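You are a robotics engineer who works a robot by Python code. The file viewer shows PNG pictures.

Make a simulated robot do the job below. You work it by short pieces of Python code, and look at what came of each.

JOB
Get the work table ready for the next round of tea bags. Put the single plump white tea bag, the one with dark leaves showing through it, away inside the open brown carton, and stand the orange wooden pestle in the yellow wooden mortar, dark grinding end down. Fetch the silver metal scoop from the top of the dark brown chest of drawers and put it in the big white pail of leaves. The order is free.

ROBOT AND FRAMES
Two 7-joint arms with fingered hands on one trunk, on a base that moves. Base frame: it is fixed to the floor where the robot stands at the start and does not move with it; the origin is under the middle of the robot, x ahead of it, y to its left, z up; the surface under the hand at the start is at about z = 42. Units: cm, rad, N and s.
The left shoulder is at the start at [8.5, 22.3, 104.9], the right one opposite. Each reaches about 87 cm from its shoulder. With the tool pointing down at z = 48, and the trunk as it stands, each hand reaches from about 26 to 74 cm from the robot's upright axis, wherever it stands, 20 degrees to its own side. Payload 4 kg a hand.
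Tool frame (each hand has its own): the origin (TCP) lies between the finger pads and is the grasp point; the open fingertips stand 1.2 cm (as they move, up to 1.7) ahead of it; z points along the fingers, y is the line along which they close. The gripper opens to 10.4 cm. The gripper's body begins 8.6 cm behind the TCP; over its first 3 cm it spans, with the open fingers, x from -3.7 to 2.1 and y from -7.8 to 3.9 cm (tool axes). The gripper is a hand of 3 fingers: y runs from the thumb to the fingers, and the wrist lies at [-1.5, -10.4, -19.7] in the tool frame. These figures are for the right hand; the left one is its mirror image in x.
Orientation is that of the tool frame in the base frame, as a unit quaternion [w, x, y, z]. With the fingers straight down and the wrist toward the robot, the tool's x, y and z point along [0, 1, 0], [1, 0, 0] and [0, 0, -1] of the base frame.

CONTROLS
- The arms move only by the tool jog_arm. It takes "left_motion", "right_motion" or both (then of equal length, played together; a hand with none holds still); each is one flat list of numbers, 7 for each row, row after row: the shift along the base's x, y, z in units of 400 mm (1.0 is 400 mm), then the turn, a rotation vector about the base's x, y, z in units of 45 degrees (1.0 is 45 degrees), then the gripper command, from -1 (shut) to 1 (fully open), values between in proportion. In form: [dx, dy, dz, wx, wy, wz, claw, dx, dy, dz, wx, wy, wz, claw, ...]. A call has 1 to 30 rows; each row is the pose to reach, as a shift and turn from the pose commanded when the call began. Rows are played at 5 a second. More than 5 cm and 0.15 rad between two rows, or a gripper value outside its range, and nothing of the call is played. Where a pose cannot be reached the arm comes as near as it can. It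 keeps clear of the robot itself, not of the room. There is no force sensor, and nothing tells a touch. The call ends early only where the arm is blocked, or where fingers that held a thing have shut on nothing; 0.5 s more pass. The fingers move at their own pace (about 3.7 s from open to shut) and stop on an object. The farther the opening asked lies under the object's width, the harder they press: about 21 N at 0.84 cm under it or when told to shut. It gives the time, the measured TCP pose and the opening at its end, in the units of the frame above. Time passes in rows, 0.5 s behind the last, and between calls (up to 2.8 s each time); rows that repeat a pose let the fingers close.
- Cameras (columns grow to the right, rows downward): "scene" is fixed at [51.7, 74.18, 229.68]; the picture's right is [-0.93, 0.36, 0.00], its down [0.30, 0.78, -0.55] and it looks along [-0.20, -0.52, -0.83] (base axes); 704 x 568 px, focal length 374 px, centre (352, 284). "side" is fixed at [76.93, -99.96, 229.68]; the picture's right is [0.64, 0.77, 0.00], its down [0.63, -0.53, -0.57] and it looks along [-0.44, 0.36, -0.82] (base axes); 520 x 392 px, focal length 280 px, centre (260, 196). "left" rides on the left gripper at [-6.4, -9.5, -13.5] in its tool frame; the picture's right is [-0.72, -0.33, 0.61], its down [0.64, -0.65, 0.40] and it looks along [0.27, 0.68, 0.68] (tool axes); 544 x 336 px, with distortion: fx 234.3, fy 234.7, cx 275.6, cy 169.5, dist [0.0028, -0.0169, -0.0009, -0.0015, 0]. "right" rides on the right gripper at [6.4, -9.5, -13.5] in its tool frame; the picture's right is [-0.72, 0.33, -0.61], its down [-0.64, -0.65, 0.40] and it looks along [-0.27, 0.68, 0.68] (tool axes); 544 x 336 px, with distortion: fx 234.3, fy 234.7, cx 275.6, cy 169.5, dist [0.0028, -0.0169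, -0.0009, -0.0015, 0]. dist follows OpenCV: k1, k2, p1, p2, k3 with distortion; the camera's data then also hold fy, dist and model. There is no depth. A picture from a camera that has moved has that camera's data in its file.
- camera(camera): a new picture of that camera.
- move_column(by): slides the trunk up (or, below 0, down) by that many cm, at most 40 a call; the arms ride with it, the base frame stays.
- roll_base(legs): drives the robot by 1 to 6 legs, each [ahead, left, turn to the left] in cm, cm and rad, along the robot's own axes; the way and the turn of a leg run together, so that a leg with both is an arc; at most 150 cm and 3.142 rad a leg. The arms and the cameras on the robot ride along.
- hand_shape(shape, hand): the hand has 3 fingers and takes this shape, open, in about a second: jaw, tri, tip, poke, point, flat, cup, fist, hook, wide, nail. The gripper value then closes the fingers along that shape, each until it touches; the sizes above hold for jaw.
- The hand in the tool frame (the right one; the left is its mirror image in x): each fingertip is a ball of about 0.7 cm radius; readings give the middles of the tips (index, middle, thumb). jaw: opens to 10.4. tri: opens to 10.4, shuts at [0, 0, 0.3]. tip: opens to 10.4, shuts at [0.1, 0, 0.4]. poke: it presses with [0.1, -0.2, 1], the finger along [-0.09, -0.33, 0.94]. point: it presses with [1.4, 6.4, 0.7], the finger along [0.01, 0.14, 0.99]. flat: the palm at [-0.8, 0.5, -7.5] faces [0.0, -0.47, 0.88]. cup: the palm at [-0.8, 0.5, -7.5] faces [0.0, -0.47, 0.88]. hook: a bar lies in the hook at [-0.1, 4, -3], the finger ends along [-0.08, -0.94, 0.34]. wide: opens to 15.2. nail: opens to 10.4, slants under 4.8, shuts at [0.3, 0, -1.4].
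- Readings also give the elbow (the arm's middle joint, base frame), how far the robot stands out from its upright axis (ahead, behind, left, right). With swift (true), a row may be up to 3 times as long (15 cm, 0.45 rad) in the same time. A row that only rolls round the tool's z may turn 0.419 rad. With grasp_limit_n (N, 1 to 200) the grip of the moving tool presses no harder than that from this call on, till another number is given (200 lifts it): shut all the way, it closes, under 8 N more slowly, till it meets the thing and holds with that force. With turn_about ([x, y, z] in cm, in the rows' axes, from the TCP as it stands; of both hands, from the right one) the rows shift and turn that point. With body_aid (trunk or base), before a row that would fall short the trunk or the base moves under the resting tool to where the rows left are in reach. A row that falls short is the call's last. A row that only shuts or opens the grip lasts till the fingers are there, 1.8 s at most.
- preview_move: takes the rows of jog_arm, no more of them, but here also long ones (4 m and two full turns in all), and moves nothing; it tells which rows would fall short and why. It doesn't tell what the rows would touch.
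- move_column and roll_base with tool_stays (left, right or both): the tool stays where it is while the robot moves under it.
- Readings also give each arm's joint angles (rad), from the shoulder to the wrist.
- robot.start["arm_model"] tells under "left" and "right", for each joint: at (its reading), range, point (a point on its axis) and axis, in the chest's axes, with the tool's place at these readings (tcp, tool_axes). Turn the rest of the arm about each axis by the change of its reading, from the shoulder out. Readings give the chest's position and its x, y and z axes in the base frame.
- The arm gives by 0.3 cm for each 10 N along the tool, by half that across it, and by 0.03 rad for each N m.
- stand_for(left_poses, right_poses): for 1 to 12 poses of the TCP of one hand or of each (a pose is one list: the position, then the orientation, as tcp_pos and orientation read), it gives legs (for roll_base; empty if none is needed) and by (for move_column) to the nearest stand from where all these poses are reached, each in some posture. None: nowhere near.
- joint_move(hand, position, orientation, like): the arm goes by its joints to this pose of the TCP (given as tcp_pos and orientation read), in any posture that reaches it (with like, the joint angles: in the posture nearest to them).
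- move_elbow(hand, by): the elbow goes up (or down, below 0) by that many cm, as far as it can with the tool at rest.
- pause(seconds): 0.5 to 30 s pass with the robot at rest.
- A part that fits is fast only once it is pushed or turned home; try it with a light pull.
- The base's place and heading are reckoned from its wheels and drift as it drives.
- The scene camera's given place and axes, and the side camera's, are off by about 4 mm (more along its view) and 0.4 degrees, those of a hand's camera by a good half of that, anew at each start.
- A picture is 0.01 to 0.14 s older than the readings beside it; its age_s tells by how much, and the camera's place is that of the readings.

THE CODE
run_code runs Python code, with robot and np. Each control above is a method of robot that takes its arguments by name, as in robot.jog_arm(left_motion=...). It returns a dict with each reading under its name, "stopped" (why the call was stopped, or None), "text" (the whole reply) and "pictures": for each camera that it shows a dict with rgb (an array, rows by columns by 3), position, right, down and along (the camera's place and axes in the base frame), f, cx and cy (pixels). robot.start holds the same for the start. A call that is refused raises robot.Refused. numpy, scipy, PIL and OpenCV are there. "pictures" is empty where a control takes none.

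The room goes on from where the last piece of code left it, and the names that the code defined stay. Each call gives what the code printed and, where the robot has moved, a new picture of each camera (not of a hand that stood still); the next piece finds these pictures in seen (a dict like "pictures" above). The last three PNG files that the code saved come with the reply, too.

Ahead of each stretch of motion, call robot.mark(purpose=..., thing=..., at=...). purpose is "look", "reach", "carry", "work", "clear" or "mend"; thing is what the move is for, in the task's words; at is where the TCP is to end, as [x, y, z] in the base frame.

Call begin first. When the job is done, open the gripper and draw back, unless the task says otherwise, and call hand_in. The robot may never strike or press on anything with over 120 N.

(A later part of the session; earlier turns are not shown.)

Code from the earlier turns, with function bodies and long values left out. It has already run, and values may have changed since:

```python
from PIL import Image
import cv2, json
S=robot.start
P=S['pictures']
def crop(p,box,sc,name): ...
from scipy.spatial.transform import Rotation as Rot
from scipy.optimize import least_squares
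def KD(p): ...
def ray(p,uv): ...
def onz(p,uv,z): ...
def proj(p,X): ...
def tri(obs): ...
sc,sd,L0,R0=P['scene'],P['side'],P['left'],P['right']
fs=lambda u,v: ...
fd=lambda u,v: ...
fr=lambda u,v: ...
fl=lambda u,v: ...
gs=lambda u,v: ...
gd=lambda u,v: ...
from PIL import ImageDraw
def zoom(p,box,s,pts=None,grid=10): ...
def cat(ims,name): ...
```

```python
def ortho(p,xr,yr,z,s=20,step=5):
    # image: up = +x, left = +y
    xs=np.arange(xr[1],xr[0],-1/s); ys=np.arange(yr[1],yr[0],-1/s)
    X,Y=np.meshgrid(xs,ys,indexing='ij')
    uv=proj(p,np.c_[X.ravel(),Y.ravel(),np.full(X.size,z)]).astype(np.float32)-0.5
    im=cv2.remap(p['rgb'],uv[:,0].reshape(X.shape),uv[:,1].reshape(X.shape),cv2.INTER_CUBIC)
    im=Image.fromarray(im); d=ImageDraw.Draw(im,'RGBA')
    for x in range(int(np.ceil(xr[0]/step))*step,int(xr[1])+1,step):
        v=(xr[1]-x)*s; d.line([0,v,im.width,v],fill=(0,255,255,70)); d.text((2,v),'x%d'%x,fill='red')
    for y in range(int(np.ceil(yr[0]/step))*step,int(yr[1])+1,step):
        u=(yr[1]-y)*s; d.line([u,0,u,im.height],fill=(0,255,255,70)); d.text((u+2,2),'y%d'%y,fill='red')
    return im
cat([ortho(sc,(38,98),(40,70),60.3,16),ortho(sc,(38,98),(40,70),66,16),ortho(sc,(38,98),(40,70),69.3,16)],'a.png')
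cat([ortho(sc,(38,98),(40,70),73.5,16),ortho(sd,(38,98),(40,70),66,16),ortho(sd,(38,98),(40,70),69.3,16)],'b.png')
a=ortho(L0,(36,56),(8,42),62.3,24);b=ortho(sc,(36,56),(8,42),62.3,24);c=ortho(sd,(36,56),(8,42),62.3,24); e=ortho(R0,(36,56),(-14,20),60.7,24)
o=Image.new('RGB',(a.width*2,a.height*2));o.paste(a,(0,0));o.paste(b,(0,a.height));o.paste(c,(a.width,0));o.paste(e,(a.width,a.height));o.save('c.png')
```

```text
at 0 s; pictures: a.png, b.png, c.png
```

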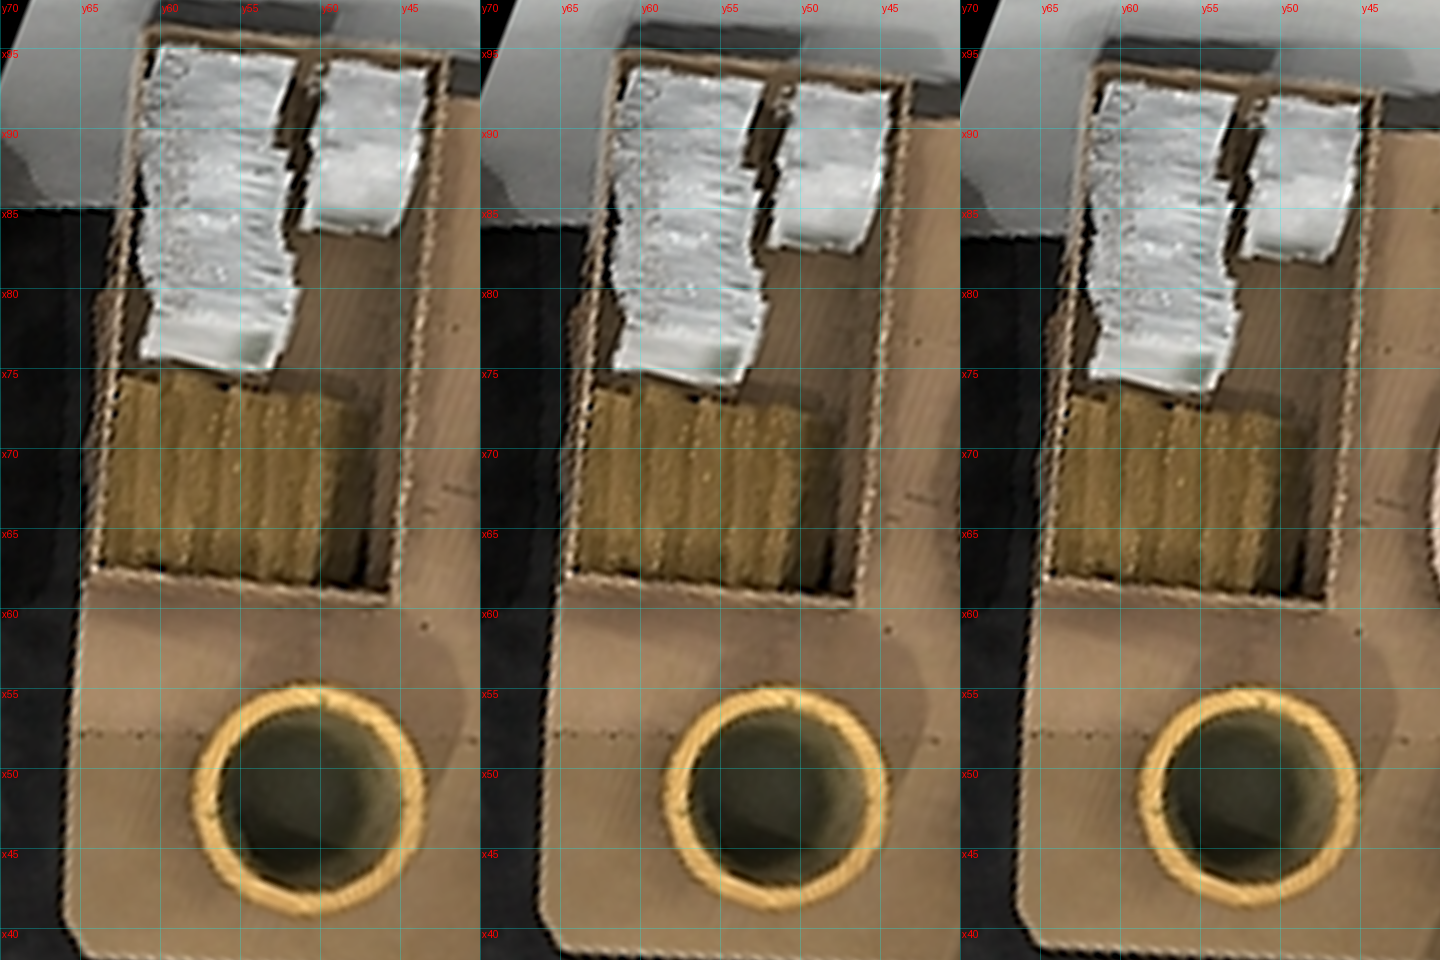

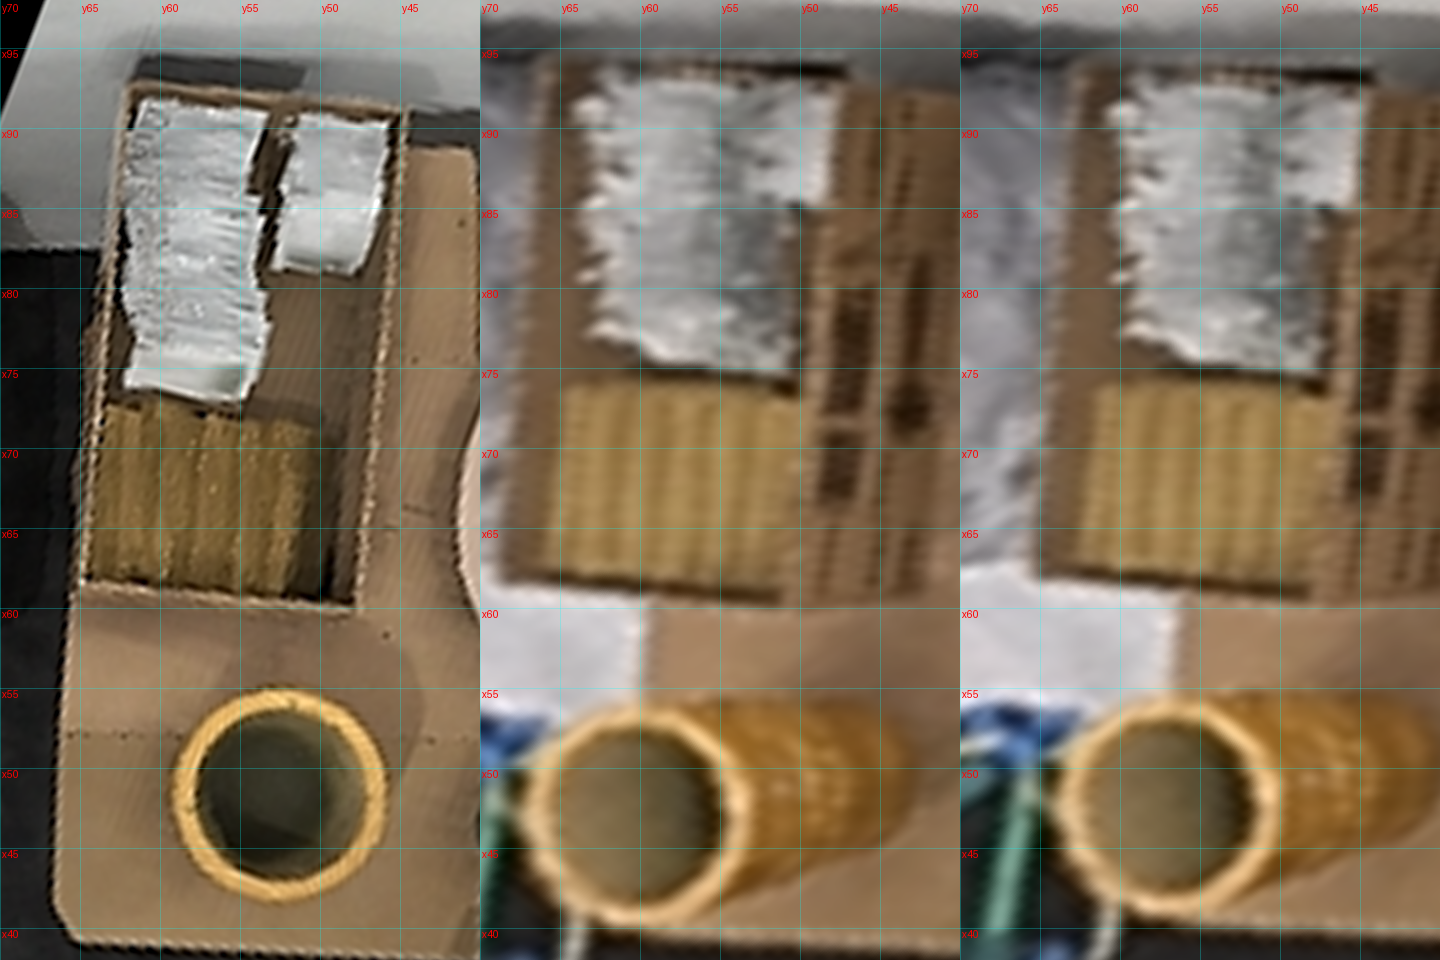

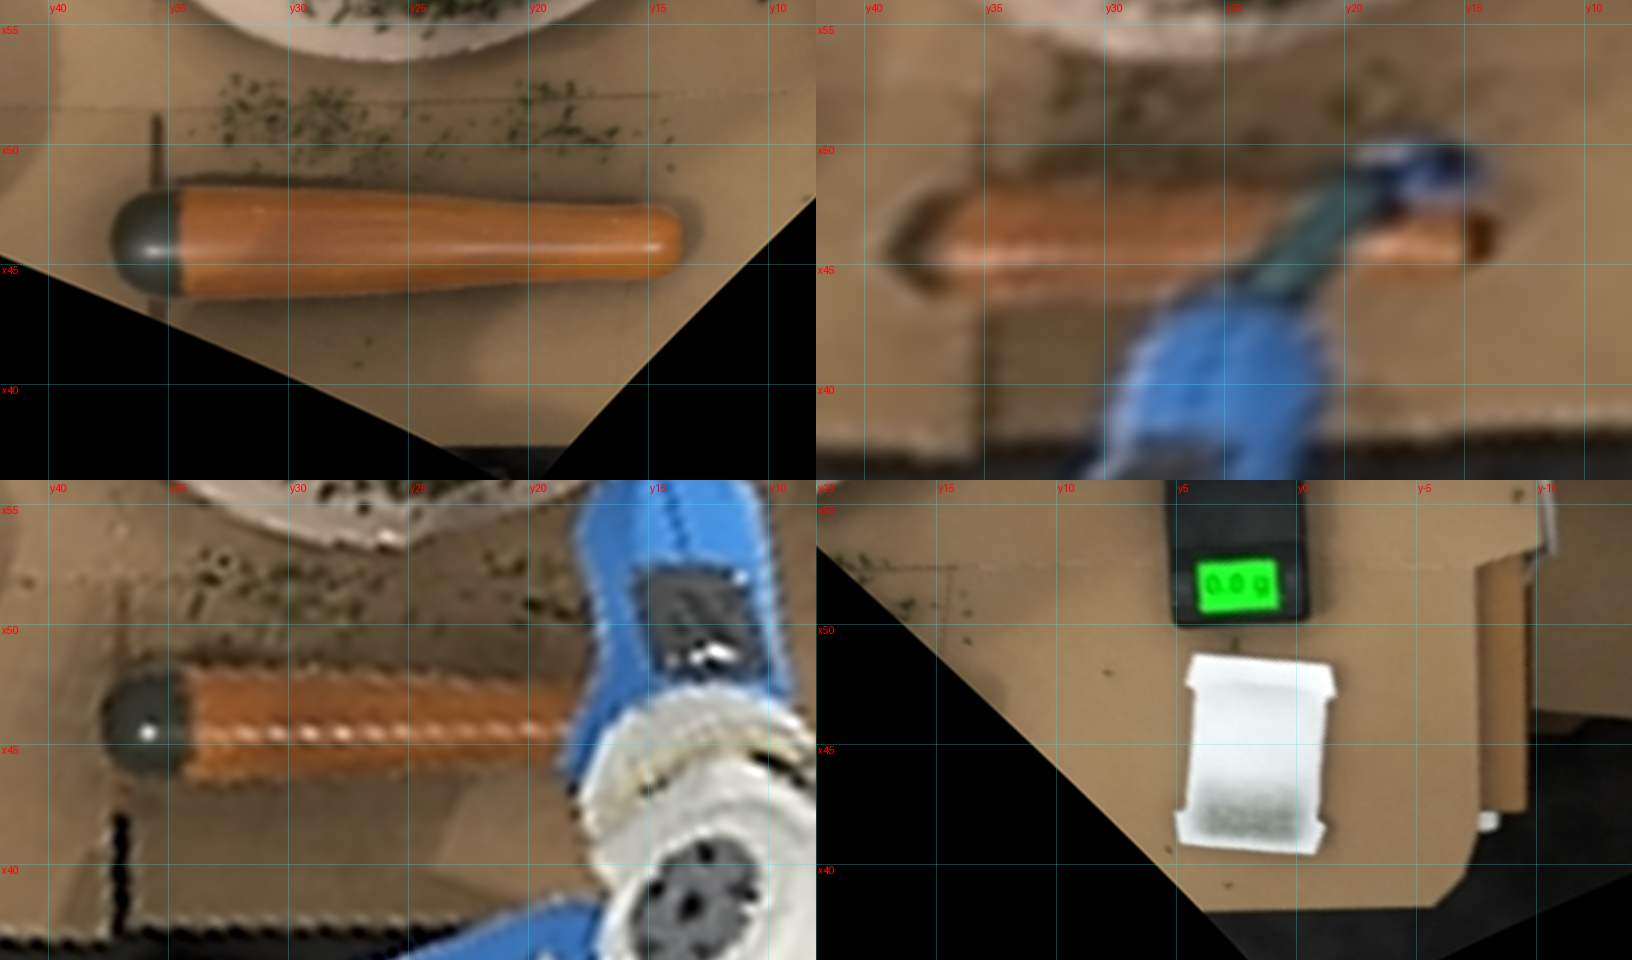

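```python
from scipy.spatial.transform import Slerp, RotationSpline
from scipy.interpolate import PchipInterpolator, CubicSpline
ST=dict(S)
def upd(r):
    for k,v in r.items():
        if k not in('pictures','text'): ST[k]=v
    return r
def q2R(q): return Rot.from_quat([q[1],q[2],q[3],q[0]])
def R2q(R):
    x,y,z,w=R.as_quat(); return [float(w),float(x),float(y),float(z)]
def pose(h): return np.array(ST[h+'_tcp_pos'],float), q2R(ST[h+'_orientation'])
RD=Rot.from_matrix(np.array([[0,1,0],[1,0,0],[0,0,-1.]]).T)
def ori(yaw=0,ty=0,tx=0):
    # yaw about base z; ty: tool z swings toward tool +x; tx: tool z swings toward tool +y (degrees)
    return Rot.from_euler('z',yaw,degrees=True)*RD*Rot.from_euler('y',ty,degrees=True)*Rot.from_euler('x',-tx,degrees=True)
def g(w): return float(np.clip(2*w/10.4-1,-1,1))
def path(p0,R0_,w0,wps,step=3.5,ang=0.11,ease=True,n=None):
    Ps=np.array([p0]+[w[0] for w in wps],float); Rs=Rot.concatenate([R0_]+[w[1] for w in wps]); Ws=np.array([w0]+[w[2] for w in wps],float)
    d=[max(np.linalg.norm(Ps[i+1]-Ps[i])/step,(Rs[i+1]*Rs[i].inv()).magnitude()/ang,0.3) for i in range(len(wps))]
    t=np.r_[0,np.cumsum(d)]
    fp=PchipInterpolator(t,Ps); fr_=Slerp(t,Rs)
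    N=n or max(2,int(np.ceil(t[-1]*(1.15 if ease else 1))))
    while True:
        k=np.arange(N)+0.5
        v=np.minimum(1,np.minimum(k,N-k)/2.0) if ease else np.ones(N)
        s=np.clip(np.cumsum(v)/v.sum()*t[-1],0,t[-1])
        pp=fp(s); rr=fr_(s); ww=np.interp(s,t,Ws)
        dp=np.linalg.norm(np.diff(np.vstack([p0,pp]),axis=0),axis=1).max()
        ra=Rot.concatenate([R0_,rr]); da=(ra[1:]*ra[:-1].inv()).magnitude().max()
        if dp<4.9 and da<0.147: break
        N+=1
    return pp,rr,ww
def torows(p0,R0_,pp,rr,ww):
    rows=[]
    for i in range(len(pp)):
        rows+=list((pp[i]-p0)/40)+list((rr[i]*R0_.inv()).as_rotvec()/(np.pi/4))+[g(ww[i])]
    return [float(x) for x in rows]
WC={'left':10.4,'right':10.4}
def show(r,h):
    print('stopped',r.get('stopped'),'t',r.get('t'))
    for k in('tcp_pos','orientation','width','fingertips','joint angles','elbow'): print(' ',k,r.get(h+'_'+k))
    print('  base',r.get('robot x, y, heading'),'chest',r.get('chest position'),'out',r.get('stands out'))
def move(h,wps,step=3.5,ang=0.11,ease=True,n=None,**kw):
    p0,R0_=pose(h)
    pp,rr,ww=path(p0,R0_,WC[h],wps,step,ang,ease,n)
    assert len(pp)<=30,len(pp)
    r=upd(robot.jog_arm(**{h+'_motion':torows(p0,R0_,pp,rr,ww)},**kw)); WC[h]=ww[-1]
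    print('rows',len(pp)); show(r,h); return r
def prev(h,wps):
    p0,R0_=pose(h)
    r=robot.preview_move(**{h+'_motion':torows(p0,R0_,np.array([w[0] for w in wps],float),[w[1] for w in wps],[w[2] for w in wps])})
    print(r['text']); return r
Rb=ori(-94.5,25); print(Rb.as_matrix().T)
Rc=ori(-5.7,-15); print(Rc.as_matrix().T)
r=prev('left',[((42,1.8,71),Rb,8),((44.6,1.8,61.6),Rb,8),((46,5,76),Rb,5),((78,50,78),Rc,5),((78,49.4,64),Rc,5)])
print(r.keys())
r=prev('left',[((45.9,20,75),ori(0,35),8),((45.9,23,62.5),ori(0,35),8),((45.9,25,75),ori(0,35),8),((48.3,52.6,92),ori(0,-55),5),((48.3,52.6,77),ori(0,-55),5)])
```

```text
[[ 0.9  -0.07  0.42]
 [-0.08 -1.    0.  ]
 [ 0.42 -0.03 -0.91]]
[[ 0.1   0.96 -0.26]
 [ 1.   -0.1   0.  ]
 [-0.03 -0.26 -0.97]]
left hand would fall short: row 4, 5 (row 4: the arm is stretched; short by 5.9 cm and 0.175 rad; no clear posture reaches the last pose from here; it does with the base 7.1 cm ahead and 7.1 to the left and the trunk moved by -15.0; with body_aid the robot looks for a place from which the rows are in reach)
left fingertips at the last pose, as now bent (base frame): [[83.5, 48.1, 64.0], [83.7, 49.7, 63.5], [71.9, 49.9, 63.9]]
dict_keys(['stopped', 'text', 'left hand would fall short', 'left fingertips at the last pose, as now bent (base frame)', 'pictures'])
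every row is in reach
left fingertips at the last pose, as now bent (base frame): [[53.9, 51.9, 77.5], [54.0, 52.8, 76.0], [42.2, 52.3, 77.0]]
at 0 s; pictures: scene, side
```

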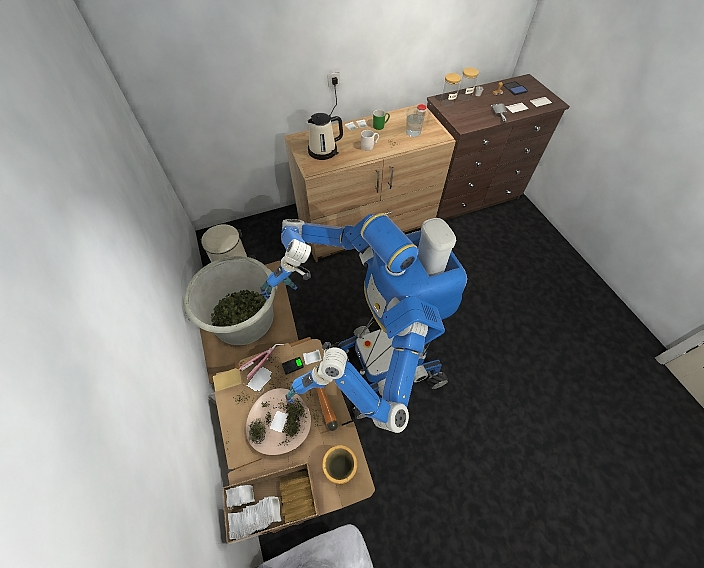

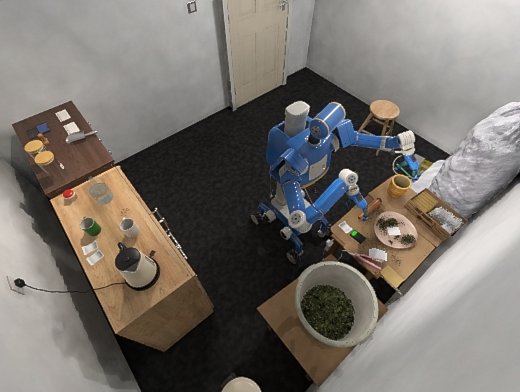

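```python
cat([ortho(sc,(-180,110),(-150,130),0,3,20),ortho(sd,(-180,110),(-150,130),0,3,20)],'a.png')
cat([zoom(sc,(310,280,490,440),5,grid=20),zoom(sd,(235,150,375,290),6,grid=20)],'b.png')
AM=S['arm_model']
def fk(h,q,full=False):
    m=AM[h]; R=np.eye(3); t=np.zeros(3); pts=[]
    for i in range(7):
        a=np.array(m['axis'][i]);a/=np.linalg.norm(a);p=np.array(m['point'][i])
        pts.append(R@p+t)
        Ri=Rot.from_rotvec(a*(q[i]-m['at'][i])).as_matrix()
        t=R@(p-Ri@p)+t; R=R@Ri
    out=(R@np.array(m['tcp'])+t, R@np.array(m['tool_axes']).T)
    return out+(np.array(pts),) if full else out
def ik(h,p,Rr,q0,chest=(0.26,0.14,104.16),hd=0,wq=0.3):
    Rz=Rot.from_euler('z',hd)
    pl=Rz.inv().apply(np.array(p,float)-np.array(chest)); Rl=(Rz.inv()*Rr).as_matrix()
    rg=np.array(AM[h]['range']); mid=rg.mean(1); half=(rg[:,1]-rg[:,0])/2
    q0=np.clip(q0,rg[:,0]+1e-3,rg[:,1]-1e-3)
    def f(q):
        a,b=fk(h,q)
        return np.r_[(a-pl)*3,100*Rot.from_matrix(b@Rl.T).as_rotvec(),wq*(q-q0),0.4*((q-mid)/half)**3]
    r=least_squares(f,q0,bounds=(rg[:,0],rg[:,1]))
    a,b,pts=fk(h,r.x,True)
    return r.x,np.linalg.norm(r.fun[:6]),Rz.apply(pts)+np.array(chest)
def chain(h,poses,chest,hd=0,q=None):
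    q=np.array(ST[h+'_joint angles']) if q is None else q
    for p,Rr in poses:
        q,e,pts=ik(h,p,Rr,q,chest,hd)
        print(np.array(p,float),'q',q,'err %.2f'%e,'elb',pts[3].round(0),'wr',pts[5].round(0))
    return q
seq=[((42,1.8,71),Rb),((44.6,1.8,61.6),Rb),((78,50,78),Rc),((78,49.4,64),Rc),((45.9,23,62.5),ori(0,35)),((48.3,52.6,92),ori(0,-55)),((48.3,52.6,77),ori(0,-55))]
for ch in[(3,22,104),(3,22,96),(3,26,98)]:
    print(ch);chain('left',seq,ch)
print(robot.stand_for(left_poses=[list(map(float,p))+R2q(R) for p,R in seq])['text'])
```

```text
(3, 22, 104)
[42.   1.8 71. ] q [ 0.85  0.2  -1.21  1.87  0.51 -1.14 -0.11] err 0.00 elb [36. 44. 84.] wr [36. 13. 90.]
[44.6  1.8 61.6] q [ 0.78  0.19 -1.3   1.62  0.47 -0.87 -0.18] err 0.00 elb [34. 45. 82.] wr [38. 13. 80.]
[78. 50. 78.] q [ 0.93  0.76 -0.52  1.    1.17 -1.04  0.14] err 0.00 elb [36. 61. 94.] wr [68. 58. 97.]
[78.  49.4 64. ] q [ 0.87  0.57 -0.52  0.67  1.2  -0.79 -0.12] err 0.00 elb [37. 56. 89.] wr [68. 57. 83.]
[45.9 23.  62.5] q [ 0.42  0.06 -1.08  1.68 -0.47 -1.97  0.76] err 0.01 elb [24. 43. 75.] wr [35. 13. 80.]
[48.3 52.6 92. ] q [ 0.16  0.54  0.65  2.08  1.46 -1.69  0.59] err 0.00 elb [17. 62. 78.] wr [ 38.  70. 102.]
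[48.3 52.6 77. ] q [-0.1   0.47  0.46  1.92  1.45 -1.39  0.21] err 0.00 elb [ 9. 60. 76.] wr [38. 70. 87.]
(3, 22, 96)
[42.   1.8 71. ] q [ 1.01  0.21 -1.12  1.97  0.65 -1.27 -0.05] err 0.00 elb [39. 43. 80.] wr [36. 13. 90.]
[44.6  1.8 61.6] q [ 0.92  0.23 -1.25  1.79  0.57 -1.02 -0.1 ] err 0.00 elb [37. 45. 78.] wr [38. 13. 80.]
[78. 50. 78.] q [ 1.03  0.83 -0.53  1.05  1.22 -1.16  0.2 ] err 0.00 elb [37. 62. 90.] wr [68. 58. 97.]
[78.  49.4 64. ] q [ 0.89  0.7  -0.57  0.92  1.19 -0.92  0.09] err 0.00 elb [36. 60. 84.] wr [68. 57. 83.]
[45.9 23.  62.5] q [ 0.31 -0.1  -0.89  1.84 -0.76 -2.01  0.4 ] err 0.01 elb [21. 38. 66.] wr [35. 13. 80.]
[48.3 52.6 92. ] q [ 0.34  0.65  0.68  2.07  1.52 -1.79  0.78] err 0.00 elb [23. 64. 74.] wr [ 38.  70. 102.]
[48.3 52.6 77. ] q [-0.03  0.57  0.52  2.03  1.5  -1.46  0.42] err 0.00 elb [11. 63. 70.] wr [38. 70. 87.]
(3, 26, 98)
[42.   1.8 71. ] q [ 1.03  0.1  -1.17  1.82  0.61 -1.21 -0.03] err 0.00 elb [39. 44. 82.] wr [36. 13. 90.]
[44.6  1.8 61.6] q [ 0.96  0.11 -1.3   1.62  0.55 -0.96 -0.08] err 0.00 elb [37. 45. 80.] wr [38. 13. 80.]
[78. 50. 78.] q [ 1.02  0.79 -0.58  1.11  1.16 -1.12  0.3 ] err 0.00 elb [38. 65. 91.] wr [68. 58. 97.]
[78.  49.4 64. ] q [ 0.89  0.65 -0.63  0.94  1.13 -0.88  0.18] err 0.00 elb [37. 62. 85.] wr [68. 57. 83.]
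[45.9 23.  62.5] q [ 0.38 -0.15 -0.95  1.68 -0.7  -2.01  0.53] err 0.01 elb [23. 41. 69.] wr [35. 13. 80.]
[48.3 52.6 92. ] q [ 0.32  0.56  0.62  2.18  1.44 -1.76  0.81] err 0.00 elb [22. 66. 74.] wr [ 38.  70. 102.]
[48.3 52.6 77. ] q [-0.05  0.49  0.44  2.1   1.4  -1.41  0.44] err 0.00 elb [11. 65. 70.] wr [38. 70. 87.]
legs: [[15.0, 22.5, 0.0]]
by: 0.0
at 0 s; pictures: scene, side, a.png, b.png
```

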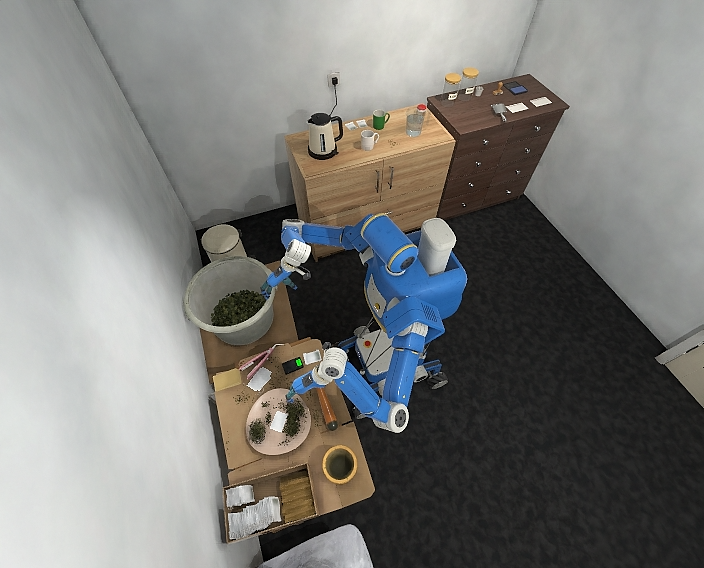

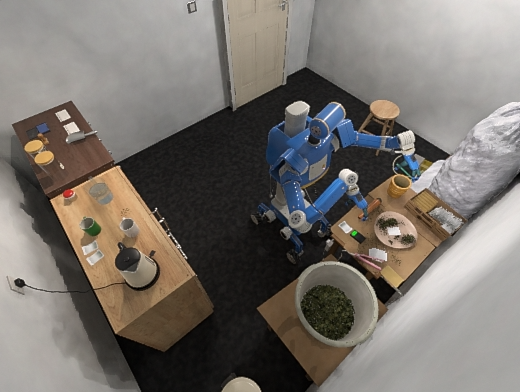

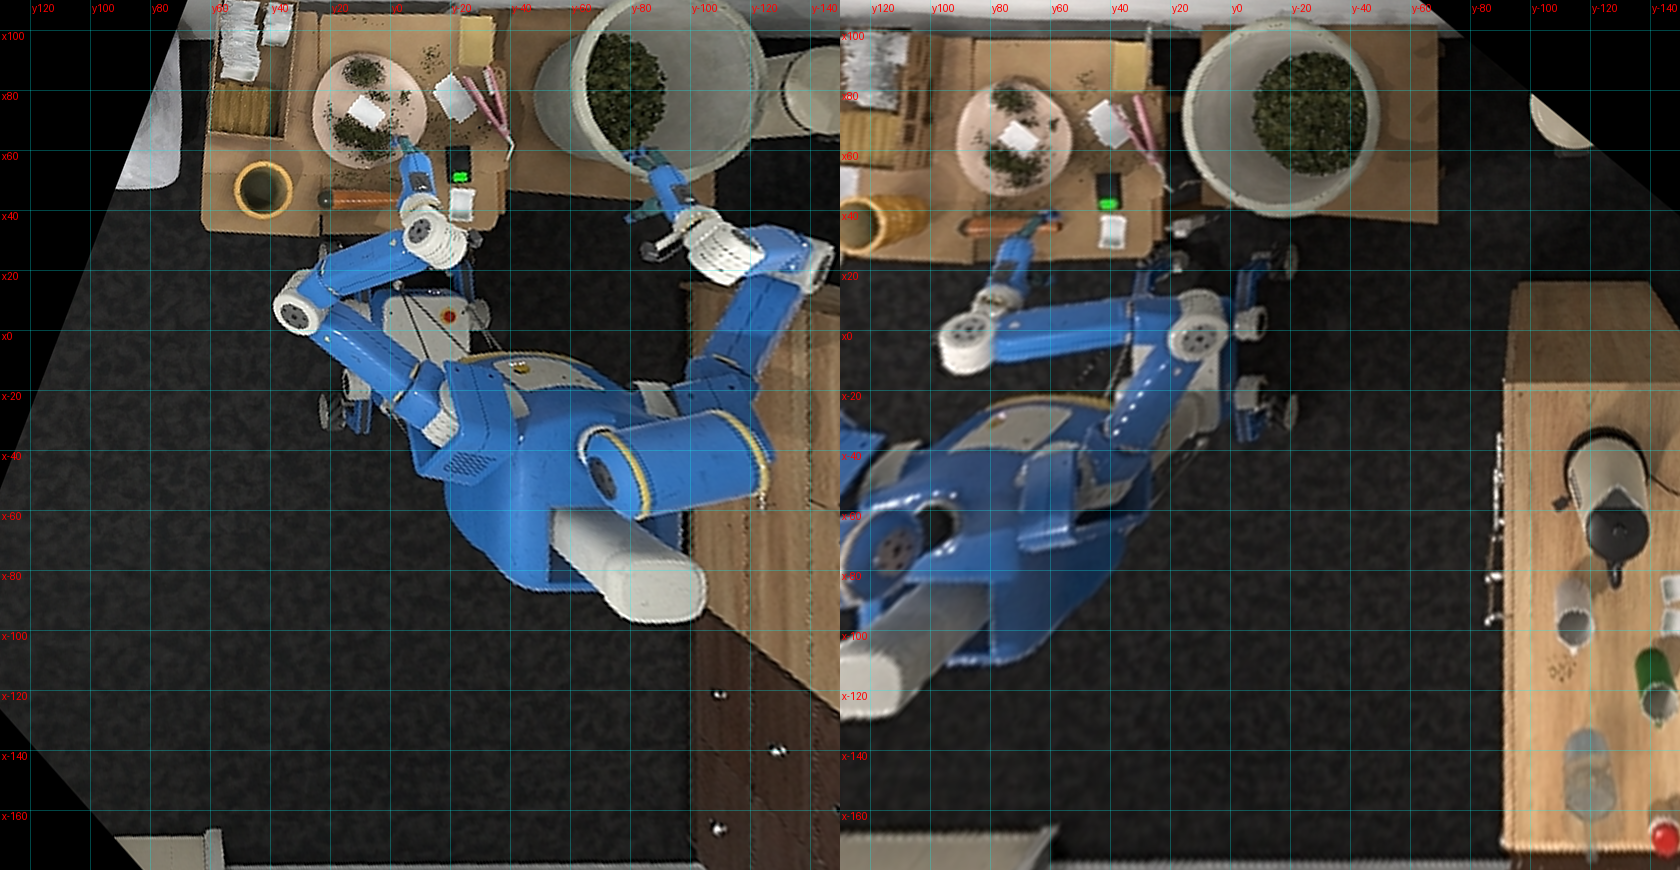

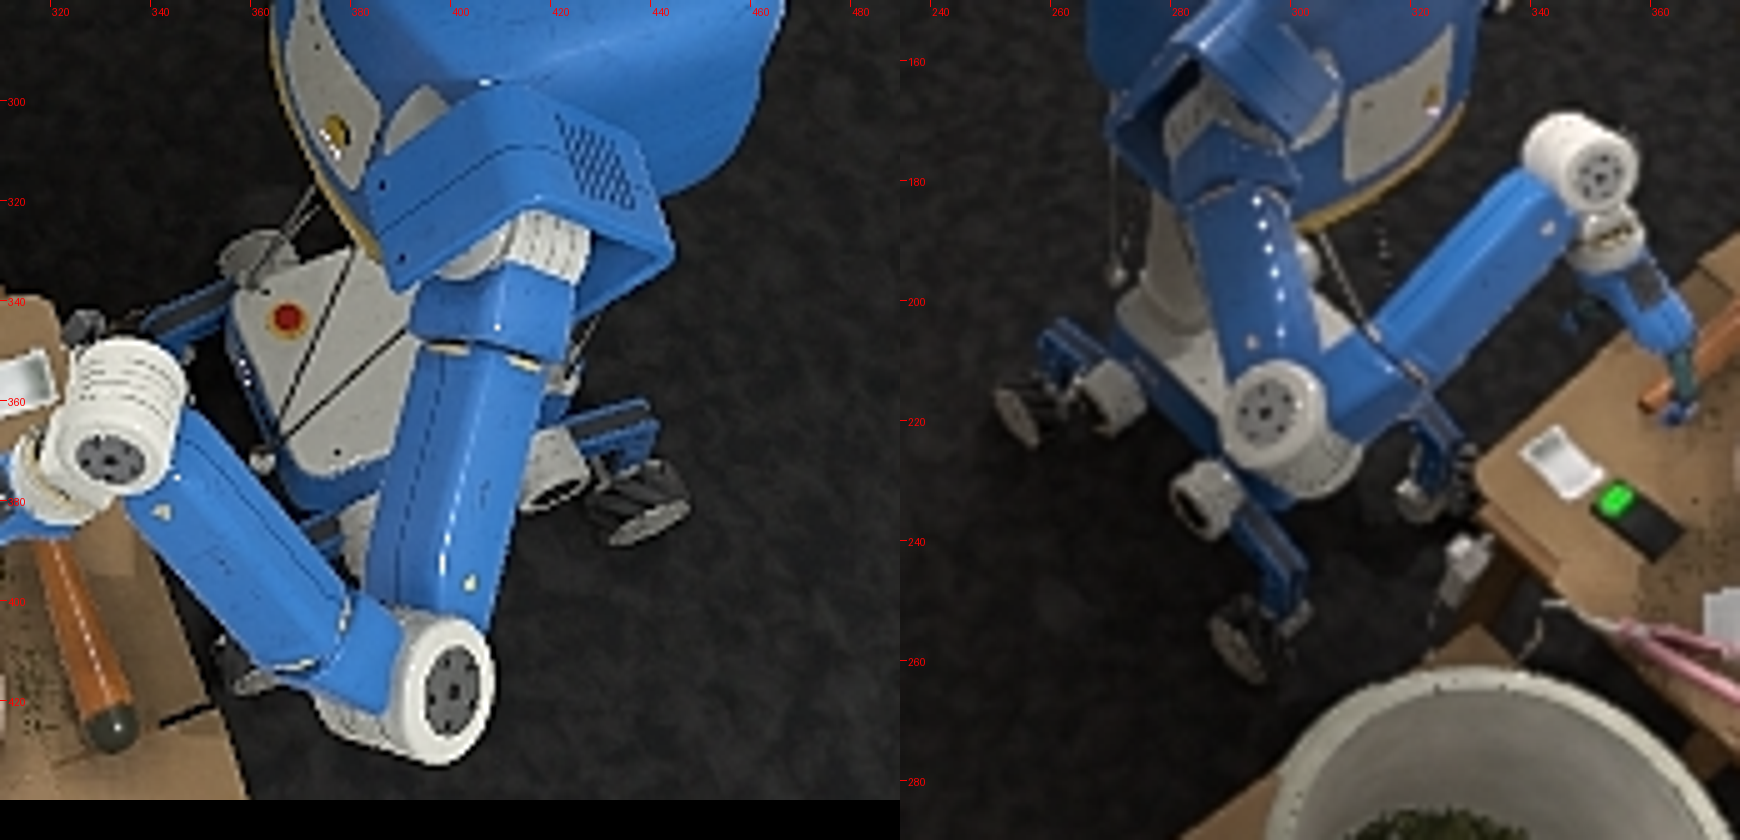

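```python
Rb=ori(-94.5,30); Rc=ori(-5.7,-12)
chain('left',[((48,15,85),ori(-50,15)),((40.6,2,68.5),Rb),((44.6,1.8,61.6),Rb),((50,8,80),ori(-60,15))],(0.26,0.14,104.16))
seq=[((56,22,80),ori(-60,15)),((78,50,78),Rc),((78,49.4,64),Rc),((45.9,19,72),ori(0,20)),((45.9,22,62.5),ori(0,20)),((48.3,52.6,92),ori(20,-70)),((48.3,52.6,77),ori(20,-70))]
for ch,hd in[((5,15,104),0),((5,18,104),0),((3,18,104),-0.2),((2,20,104),-0.25)]:
    print(ch,hd);chain('left',seq,ch,hd)
print(tri([(sc,(310+335/5,280+130/5)),(sd,(235+(1432-900)/6,150+102/6))]))
print('plug',tri([(R0,fr(315,1070)),(sd,(235+(1465-900)/6,150+552/6))]))
```

```text
[48. 15. 85.] q [ 0.59  0.98 -0.43  2.34  0.97 -1.44  0.16] err 0.00 elb [25. 47. 91.] wr [ 38.  21. 104.]
[40.6  2.  68.5] q [ 0.43  0.81 -0.97  2.28  0.62 -0.92 -0.49] err 0.00 elb [22. 43. 84.] wr [33. 13. 86.]
[44.6  1.8 61.6] q [ 0.44  0.75 -1.03  2.    0.65 -0.74 -0.62] err 0.00 elb [22. 41. 83.] wr [37. 13. 79.]
[50.  8. 80.] q [ 0.72  0.88 -0.73  2.2   0.89 -1.26  0.09] err 0.00 elb [29. 43. 91.] wr [42. 15. 99.]
(5, 15, 104) 0
[56. 22. 80.] q [ 0.68  0.76 -0.64  2.14  0.86 -1.35  0.01] err 0.00 elb [33. 56. 88.] wr [48. 29. 99.]
[78. 50. 78.] q [ 0.83  0.8  -0.34  1.02  1.12 -1.12  0.  ] err 0.00 elb [36. 56. 93.] wr [68. 57. 97.]
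[78.  49.4 64. ] q [ 0.78  0.63 -0.36  0.72  1.13 -0.86 -0.23] err 0.00 elb [37. 52. 89.] wr [68. 56. 83.]
[45.9 19.  72. ] q [ 0.19  0.01 -0.81  2.15 -0.59 -1.97  0.43] err 0.01 elb [20. 35. 73.] wr [35. 14. 91.]
[45.9 22.  62.5] q [-0.    0.1  -0.77  2.03 -0.6  -1.65  0.51] err 0.00 elb [14. 38. 72.] wr [35. 17. 82.]
[48.3 52.6 92. ] q [-0.02  0.41  0.87  2.12  1.49 -1.51  0.68] err 0.00 elb [13. 52. 76.] wr [32. 67. 97.]
[48.3 52.6 77. ] q [-0.2   0.27  0.71  1.9   1.52 -1.31  0.24] err 0.00 elb [ 7. 48. 74.] wr [32. 67. 82.]
(5, 18, 104) 0
[56. 22. 80.] q [ 0.74  0.7  -0.7   2.12  0.81 -1.37  0.06] err 0.00 elb [35. 57. 88.] wr [48. 29. 99.]
[78. 50. 78.] q [ 0.83  0.78 -0.37  1.09  1.08 -1.12  0.09] err 0.00 elb [36. 59. 92.] wr [68. 57. 97.]
[78.  49.4 64. ] q [ 0.76  0.62 -0.41  0.81  1.08 -0.85 -0.11] err 0.00 elb [36. 55. 88.] wr [68. 56. 83.]
[45.9 19.  72. ] q [ 0.26 -0.02 -0.86  2.07 -0.58 -2.01  0.51] err 0.01 elb [22. 37. 74.] wr [35. 14. 91.]
[45.9 22.  62.5] q [ 0.05  0.06 -0.83  1.97 -0.61 -1.69  0.57] err 0.00 elb [16. 40. 72.] wr [35. 17. 82.]
[48.3 52.6 92. ] q [-0.03  0.36  0.82  2.21  1.44 -1.49  0.73] err 0.00 elb [13. 54. 75.] wr [32. 67. 97.]
[48.3 52.6 77. ] q [-0.23  0.23  0.65  1.98  1.47 -1.26  0.28] err 0.00 elb [ 6. 49. 74.] wr [32. 67. 82.]
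(3, 18, 104) -0.2
[56. 22. 80.] q [ 0.55  0.9  -0.52  2.21  0.84 -1.35  0.1 ] err 0.00 elb [36. 57. 89.] wr [48. 29. 99.]
[78. 50. 78.] q [ 0.6   0.98 -0.18  1.18  1.13 -1.12  0.1 ] err 0.00 elb [36. 59. 92.] wr [68. 57. 97.]
[78.  49.4 64. ] q [ 0.55  0.8  -0.23  0.93  1.11 -0.87 -0.08] err 0.00 elb [36. 55. 87.] wr [68. 56. 83.]
[45.9 19.  72. ] q [ 0.15  0.01 -0.67  2.17 -0.66 -1.99  0.43] err 0.01 elb [21. 36. 73.] wr [35. 14. 91.]
[45.9 22.  62.5] q [-0.06  0.07 -0.63  2.06 -0.65 -1.67  0.53] err 0.00 elb [15. 39. 72.] wr [35. 17. 82.]
[48.3 52.6 92. ] q [-0.16  0.37  1.07  2.2   1.52 -1.49  0.7 ] err 0.00 elb [13. 53. 75.] wr [32. 67. 97.]
[48.3 52.6 77. ] q [-0.31  0.18  0.89  1.98  1.53 -1.3   0.25] err 0.00 elb [ 7. 48. 74.] wr [32. 67. 82.]
(2, 20, 104) -0.25
[56. 22. 80.] q [ 0.56  0.9  -0.51  2.19  0.82 -1.36  0.13] err 0.00 elb [37. 58. 89.] wr [48. 29. 99.]
[78. 50. 78.] q [ 0.56  1.   -0.16  1.2   1.11 -1.12  0.14] err 0.00 elb [37. 60. 92.] wr [68. 57. 97.]
[78.  49.4 64. ] q [ 0.52  0.82 -0.22  0.96  1.09 -0.86 -0.03] err 0.00 elb [36. 57. 87.] wr [68. 56. 83.]
[45.9 19.  72. ] q [ 0.18  0.01 -0.65  2.14 -0.66 -2.01  0.46] err 0.01 elb [21. 36. 73.] wr [35. 14. 91.]
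[45.9 22.  62.5] q [-0.04  0.06 -0.61  2.03 -0.66 -1.69  0.56] err 0.00 elb [15. 40. 72.] wr [35. 17. 82.]
[48.3 52.6 92. ] q [-0.18  0.34  1.1   2.25  1.5  -1.48  0.73] err 0.00 elb [13. 54. 75.] wr [32. 67. 97.]
[48.3 52.6 77. ] q [-0.33  0.15  0.91  2.02  1.51 -1.28  0.26] err 0.00 elb [ 7. 49. 74.] wr [32. 67. 82.]
(array([13.86,  4.55, 94.41]), array([-0. ,  0. , -0.1, -0.1]))
plug (array([42.15, -8.54, 49.11]), array([ 0. , -0.2, -0.7, -0.3]))
at 0 s; pictures: none, as the robot has not moved
```

```python
robot.mark(purpose='reach',thing='plump white tea bag',at=[44.6,1.8,61.6])
r=upd(robot.hand_shape(shape='tip',hand='left')); show(r,'left')
zb=Rb.as_matrix()[:,2]
pre=np.array([44.4,1.8,61.6])-7*zb
r=move('left',[((43.5,9,82),ori(-68,22),9),(pre,Rb,8.2)],step=4,ang=0.125)
L1=r['pictures'].get('left'); print(r['pictures'].keys())
```

```text
stopped None t 0.9
  tcp_pos [51.88, 30.42, 101.85]
  orientation [0.0, 0.707, 0.707, -0.002]
  width 10.32
  fingertips [[-0.13, 5.81, 0.27], [0.92, -0.22, -4.17], [0.06, -5.84, 0.23]]
  joint angles [0.778, 1.033, 0.045, 2.066, 1.093, -1.974, 0.627]
  elbow [27.2, 47.29, 97.41]
  base [0.19, -0.02, -0.003] chest [0.25, 0.14, 104.16] out [58.4, 30.4, 55.4, 47.4]
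rows 17
stopped None t 5.5
  tcp_pos [40.74, 2.02, 67.76]
  orientation [0.01, 0.966, -0.036, 0.257]
  width 8.06
  fingertips [[0.0, 4.86, 0.36], [0.95, -0.31, -4.61], [-0.03, -4.93, 0.31]]
  joint angles [0.454, 0.833, -1.007, 2.267, 0.593, -0.892, -0.459]
  elbow [21.99, 43.38, 84.78]
  base [0.19, -0.02, -0.003] chest [0.23, -0.05, 104.19] out [57.2, 30.4, 50.6, 47.5]
dict_keys([])
at 5 s; pictures: scene, left, side
```

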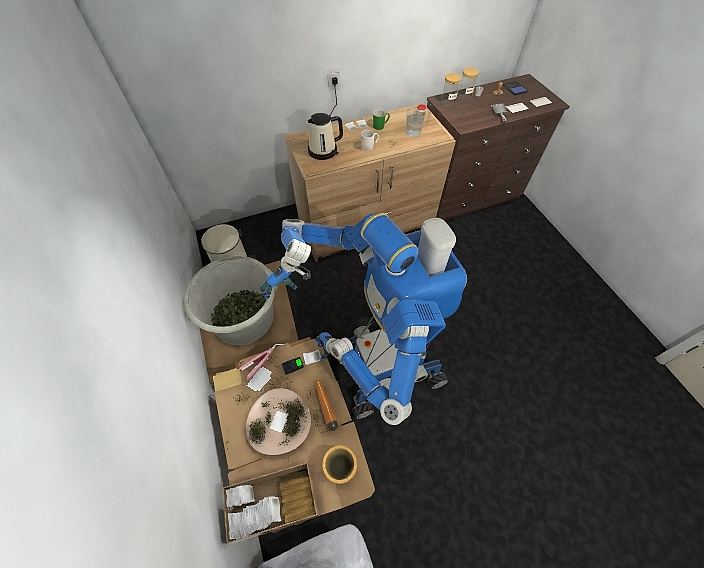

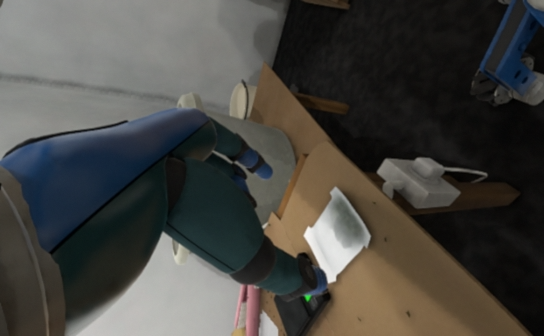

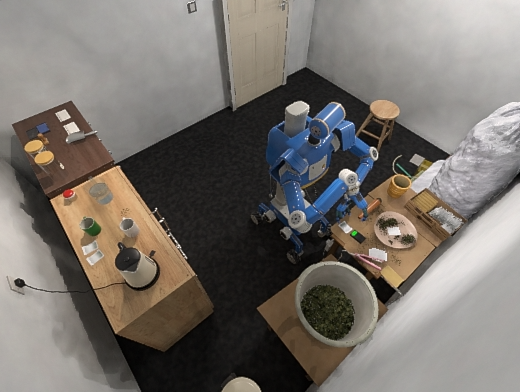

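```python
L1=seen['left']; sc1=seen['scene']
print({a:b for a,b in L1.items() if a!='rgb'})
p,Rr=pose('left')
tips=p+Rr.apply(np.array(ST['left_fingertips']))
cat([zoom(L1,(240,130,430,330),6,pts=np.vstack([tips,[[44.6,1.75,60.7]]]))],'a.png')
cat([ortho(L1,(36,56),(-10,14),60.0,36,2),ortho(R0,(36,56),(-10,14),60.0,36,2)],'b.png')
```

```text
{'position': array([29.13, 12.4 , 76.29]), 'right': array([-0.29,  0.35, -0.89]), 'down': array([ 0.8 ,  0.6 , -0.03]), 'along': array([ 0.52, -0.72, -0.45]), 'f': 234.3, 'cx': 275.6, 'cy': 169.5, 'fy': 234.7, 'dist': array([ 0.  , -0.02, -0.  , -0.  ,  0.  ]), 'model': 'radial', 'age_s': 0.066}
at 5 s; pictures: a.png, b.png
```

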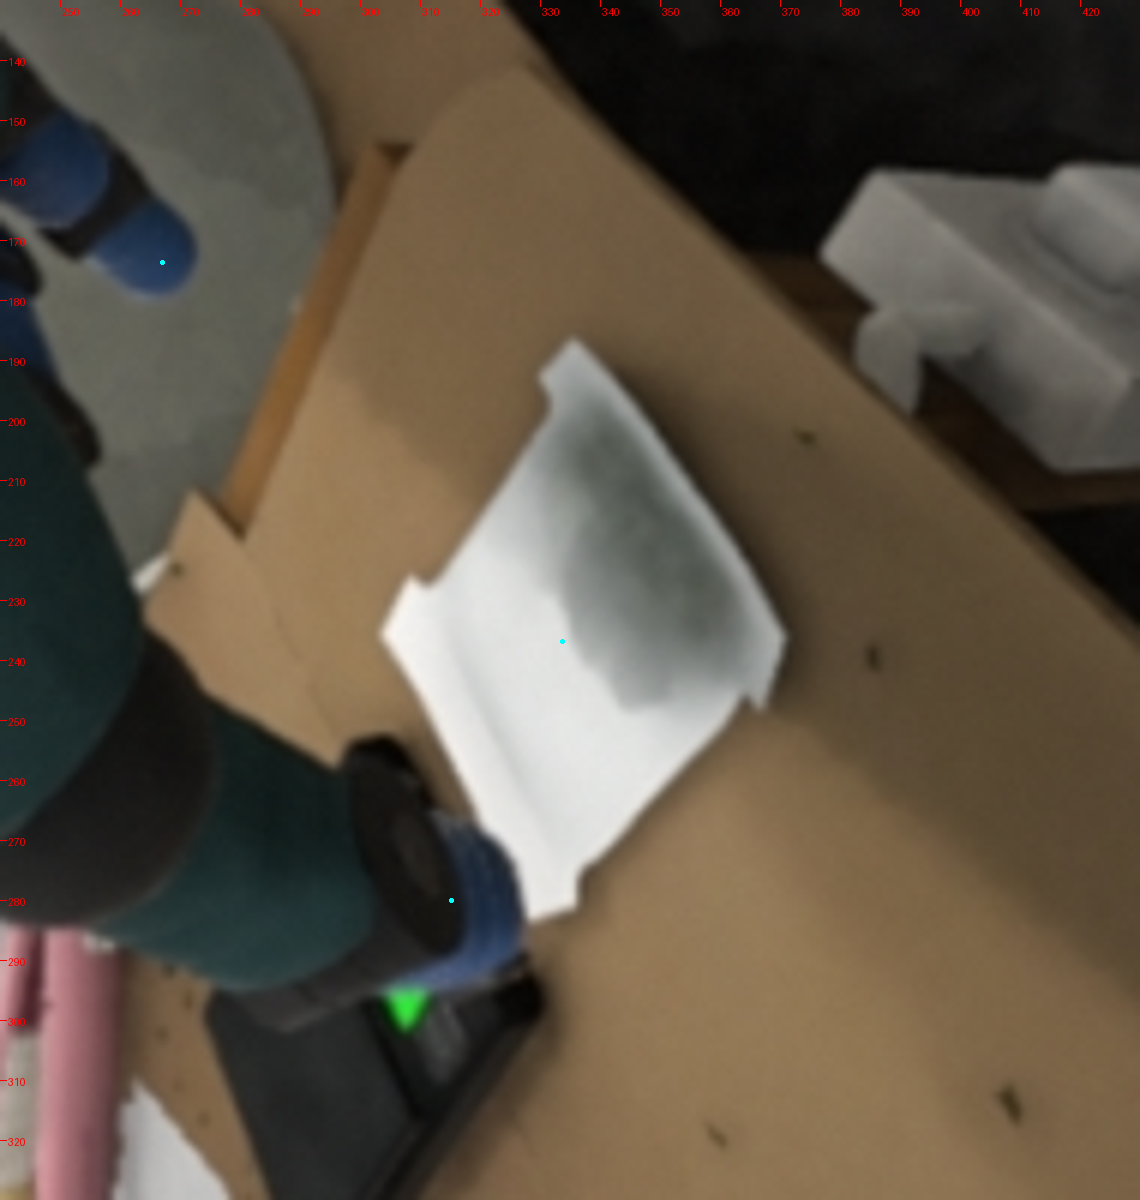

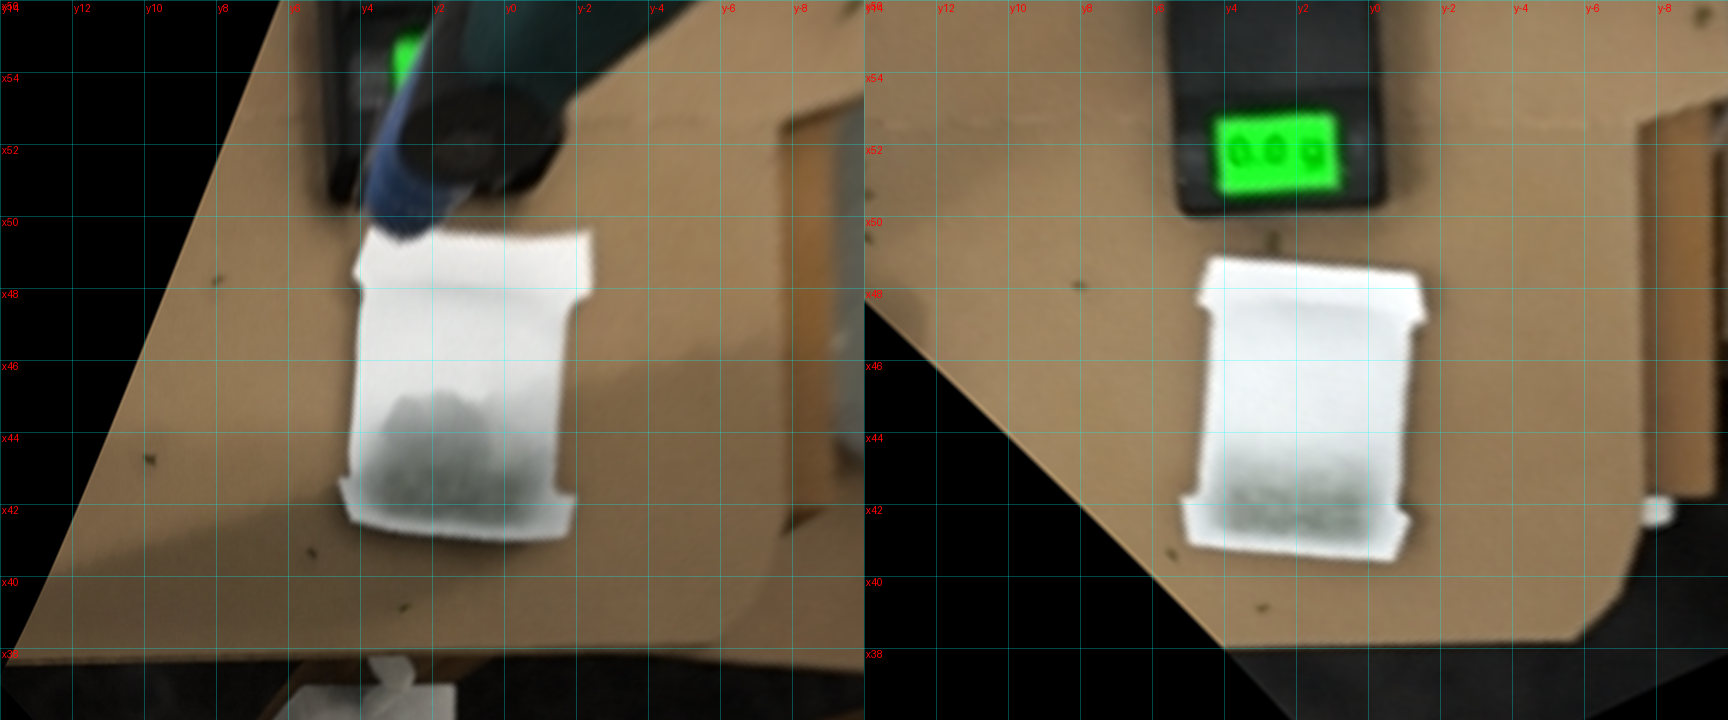

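```python
gp=np.array([43.9,1.75,61.2])
robot.mark(purpose='reach',thing='plump white tea bag',at=list(map(float,gp)))
r=move('left',[(gp+[-0.5,0,1.8],Rb,7.2),(gp,Rb,7.0)],step=1.8)
def grip(h,w,n,**kw):
    r=upd(robot.jog_arm(**{h+'_motion':[0,0,0,0,0,0,g(w)]*n},**kw)); WC[h]=w; show(r,h); return r
p,Rr=pose('left'); tips=p+Rr.apply(np.array(ST['left_fingertips'])); print(tips)
L2=robot.camera(camera='left')['pictures']['left']
if r['stopped'] is None and max(tips[0,2],tips[2,2])<61.05:
    r=grip('left',0,1,grasp_limit_n=5)
L3=robot.camera(camera='left')['pictures']['left']
cat([zoom(L2,(200,130,400,330),4),zoom(L3,(200,130,400,330),4)],'a.png')
```

```text
rows 5
stopped None t 6.8
  tcp_pos [43.89, 1.73, 61.3]
  orientation [0.012, 0.964, -0.04, 0.261]
  width 7.09
  fingertips [[-0.04, 4.21, 0.4], [0.94, -0.47, -4.68], [0.02, -4.3, 0.35]]
  joint angles [0.459, 0.771, -1.077, 2.025, 0.607, -0.705, -0.572]
  elbow [22.38, 41.55, 83.63]
  base [0.19, -0.02, -0.003] chest [0.23, -0.05, 104.19] out [57.2, 30.4, 48.9, 47.5]
[[43.71 -2.48 60.94]
 [42.39  2.34 65.81]
 [44.44  6.   61.  ]]
stopped None t 10.0
  tcp_pos [43.74, 1.62, 61.56]
  orientation [0.013, 0.964, -0.039, 0.262]
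  width 0.18
  fingertips [[-0.14, 0.75, 0.5], [0.93, -0.4, -5.06], [0.0, -1.81, 0.36]]
  joint angles [0.457, 0.771, -1.075, 2.032, 0.604, -0.709, -0.569]
  elbow [22.38, 41.55, 83.63]
  base [0.19, -0.02, -0.003] chest [0.18, -0.06, 104.2] out [57.1, 30.4, 48.9, 47.5]
at 10 s; pictures: scene, left, side, a.png
```

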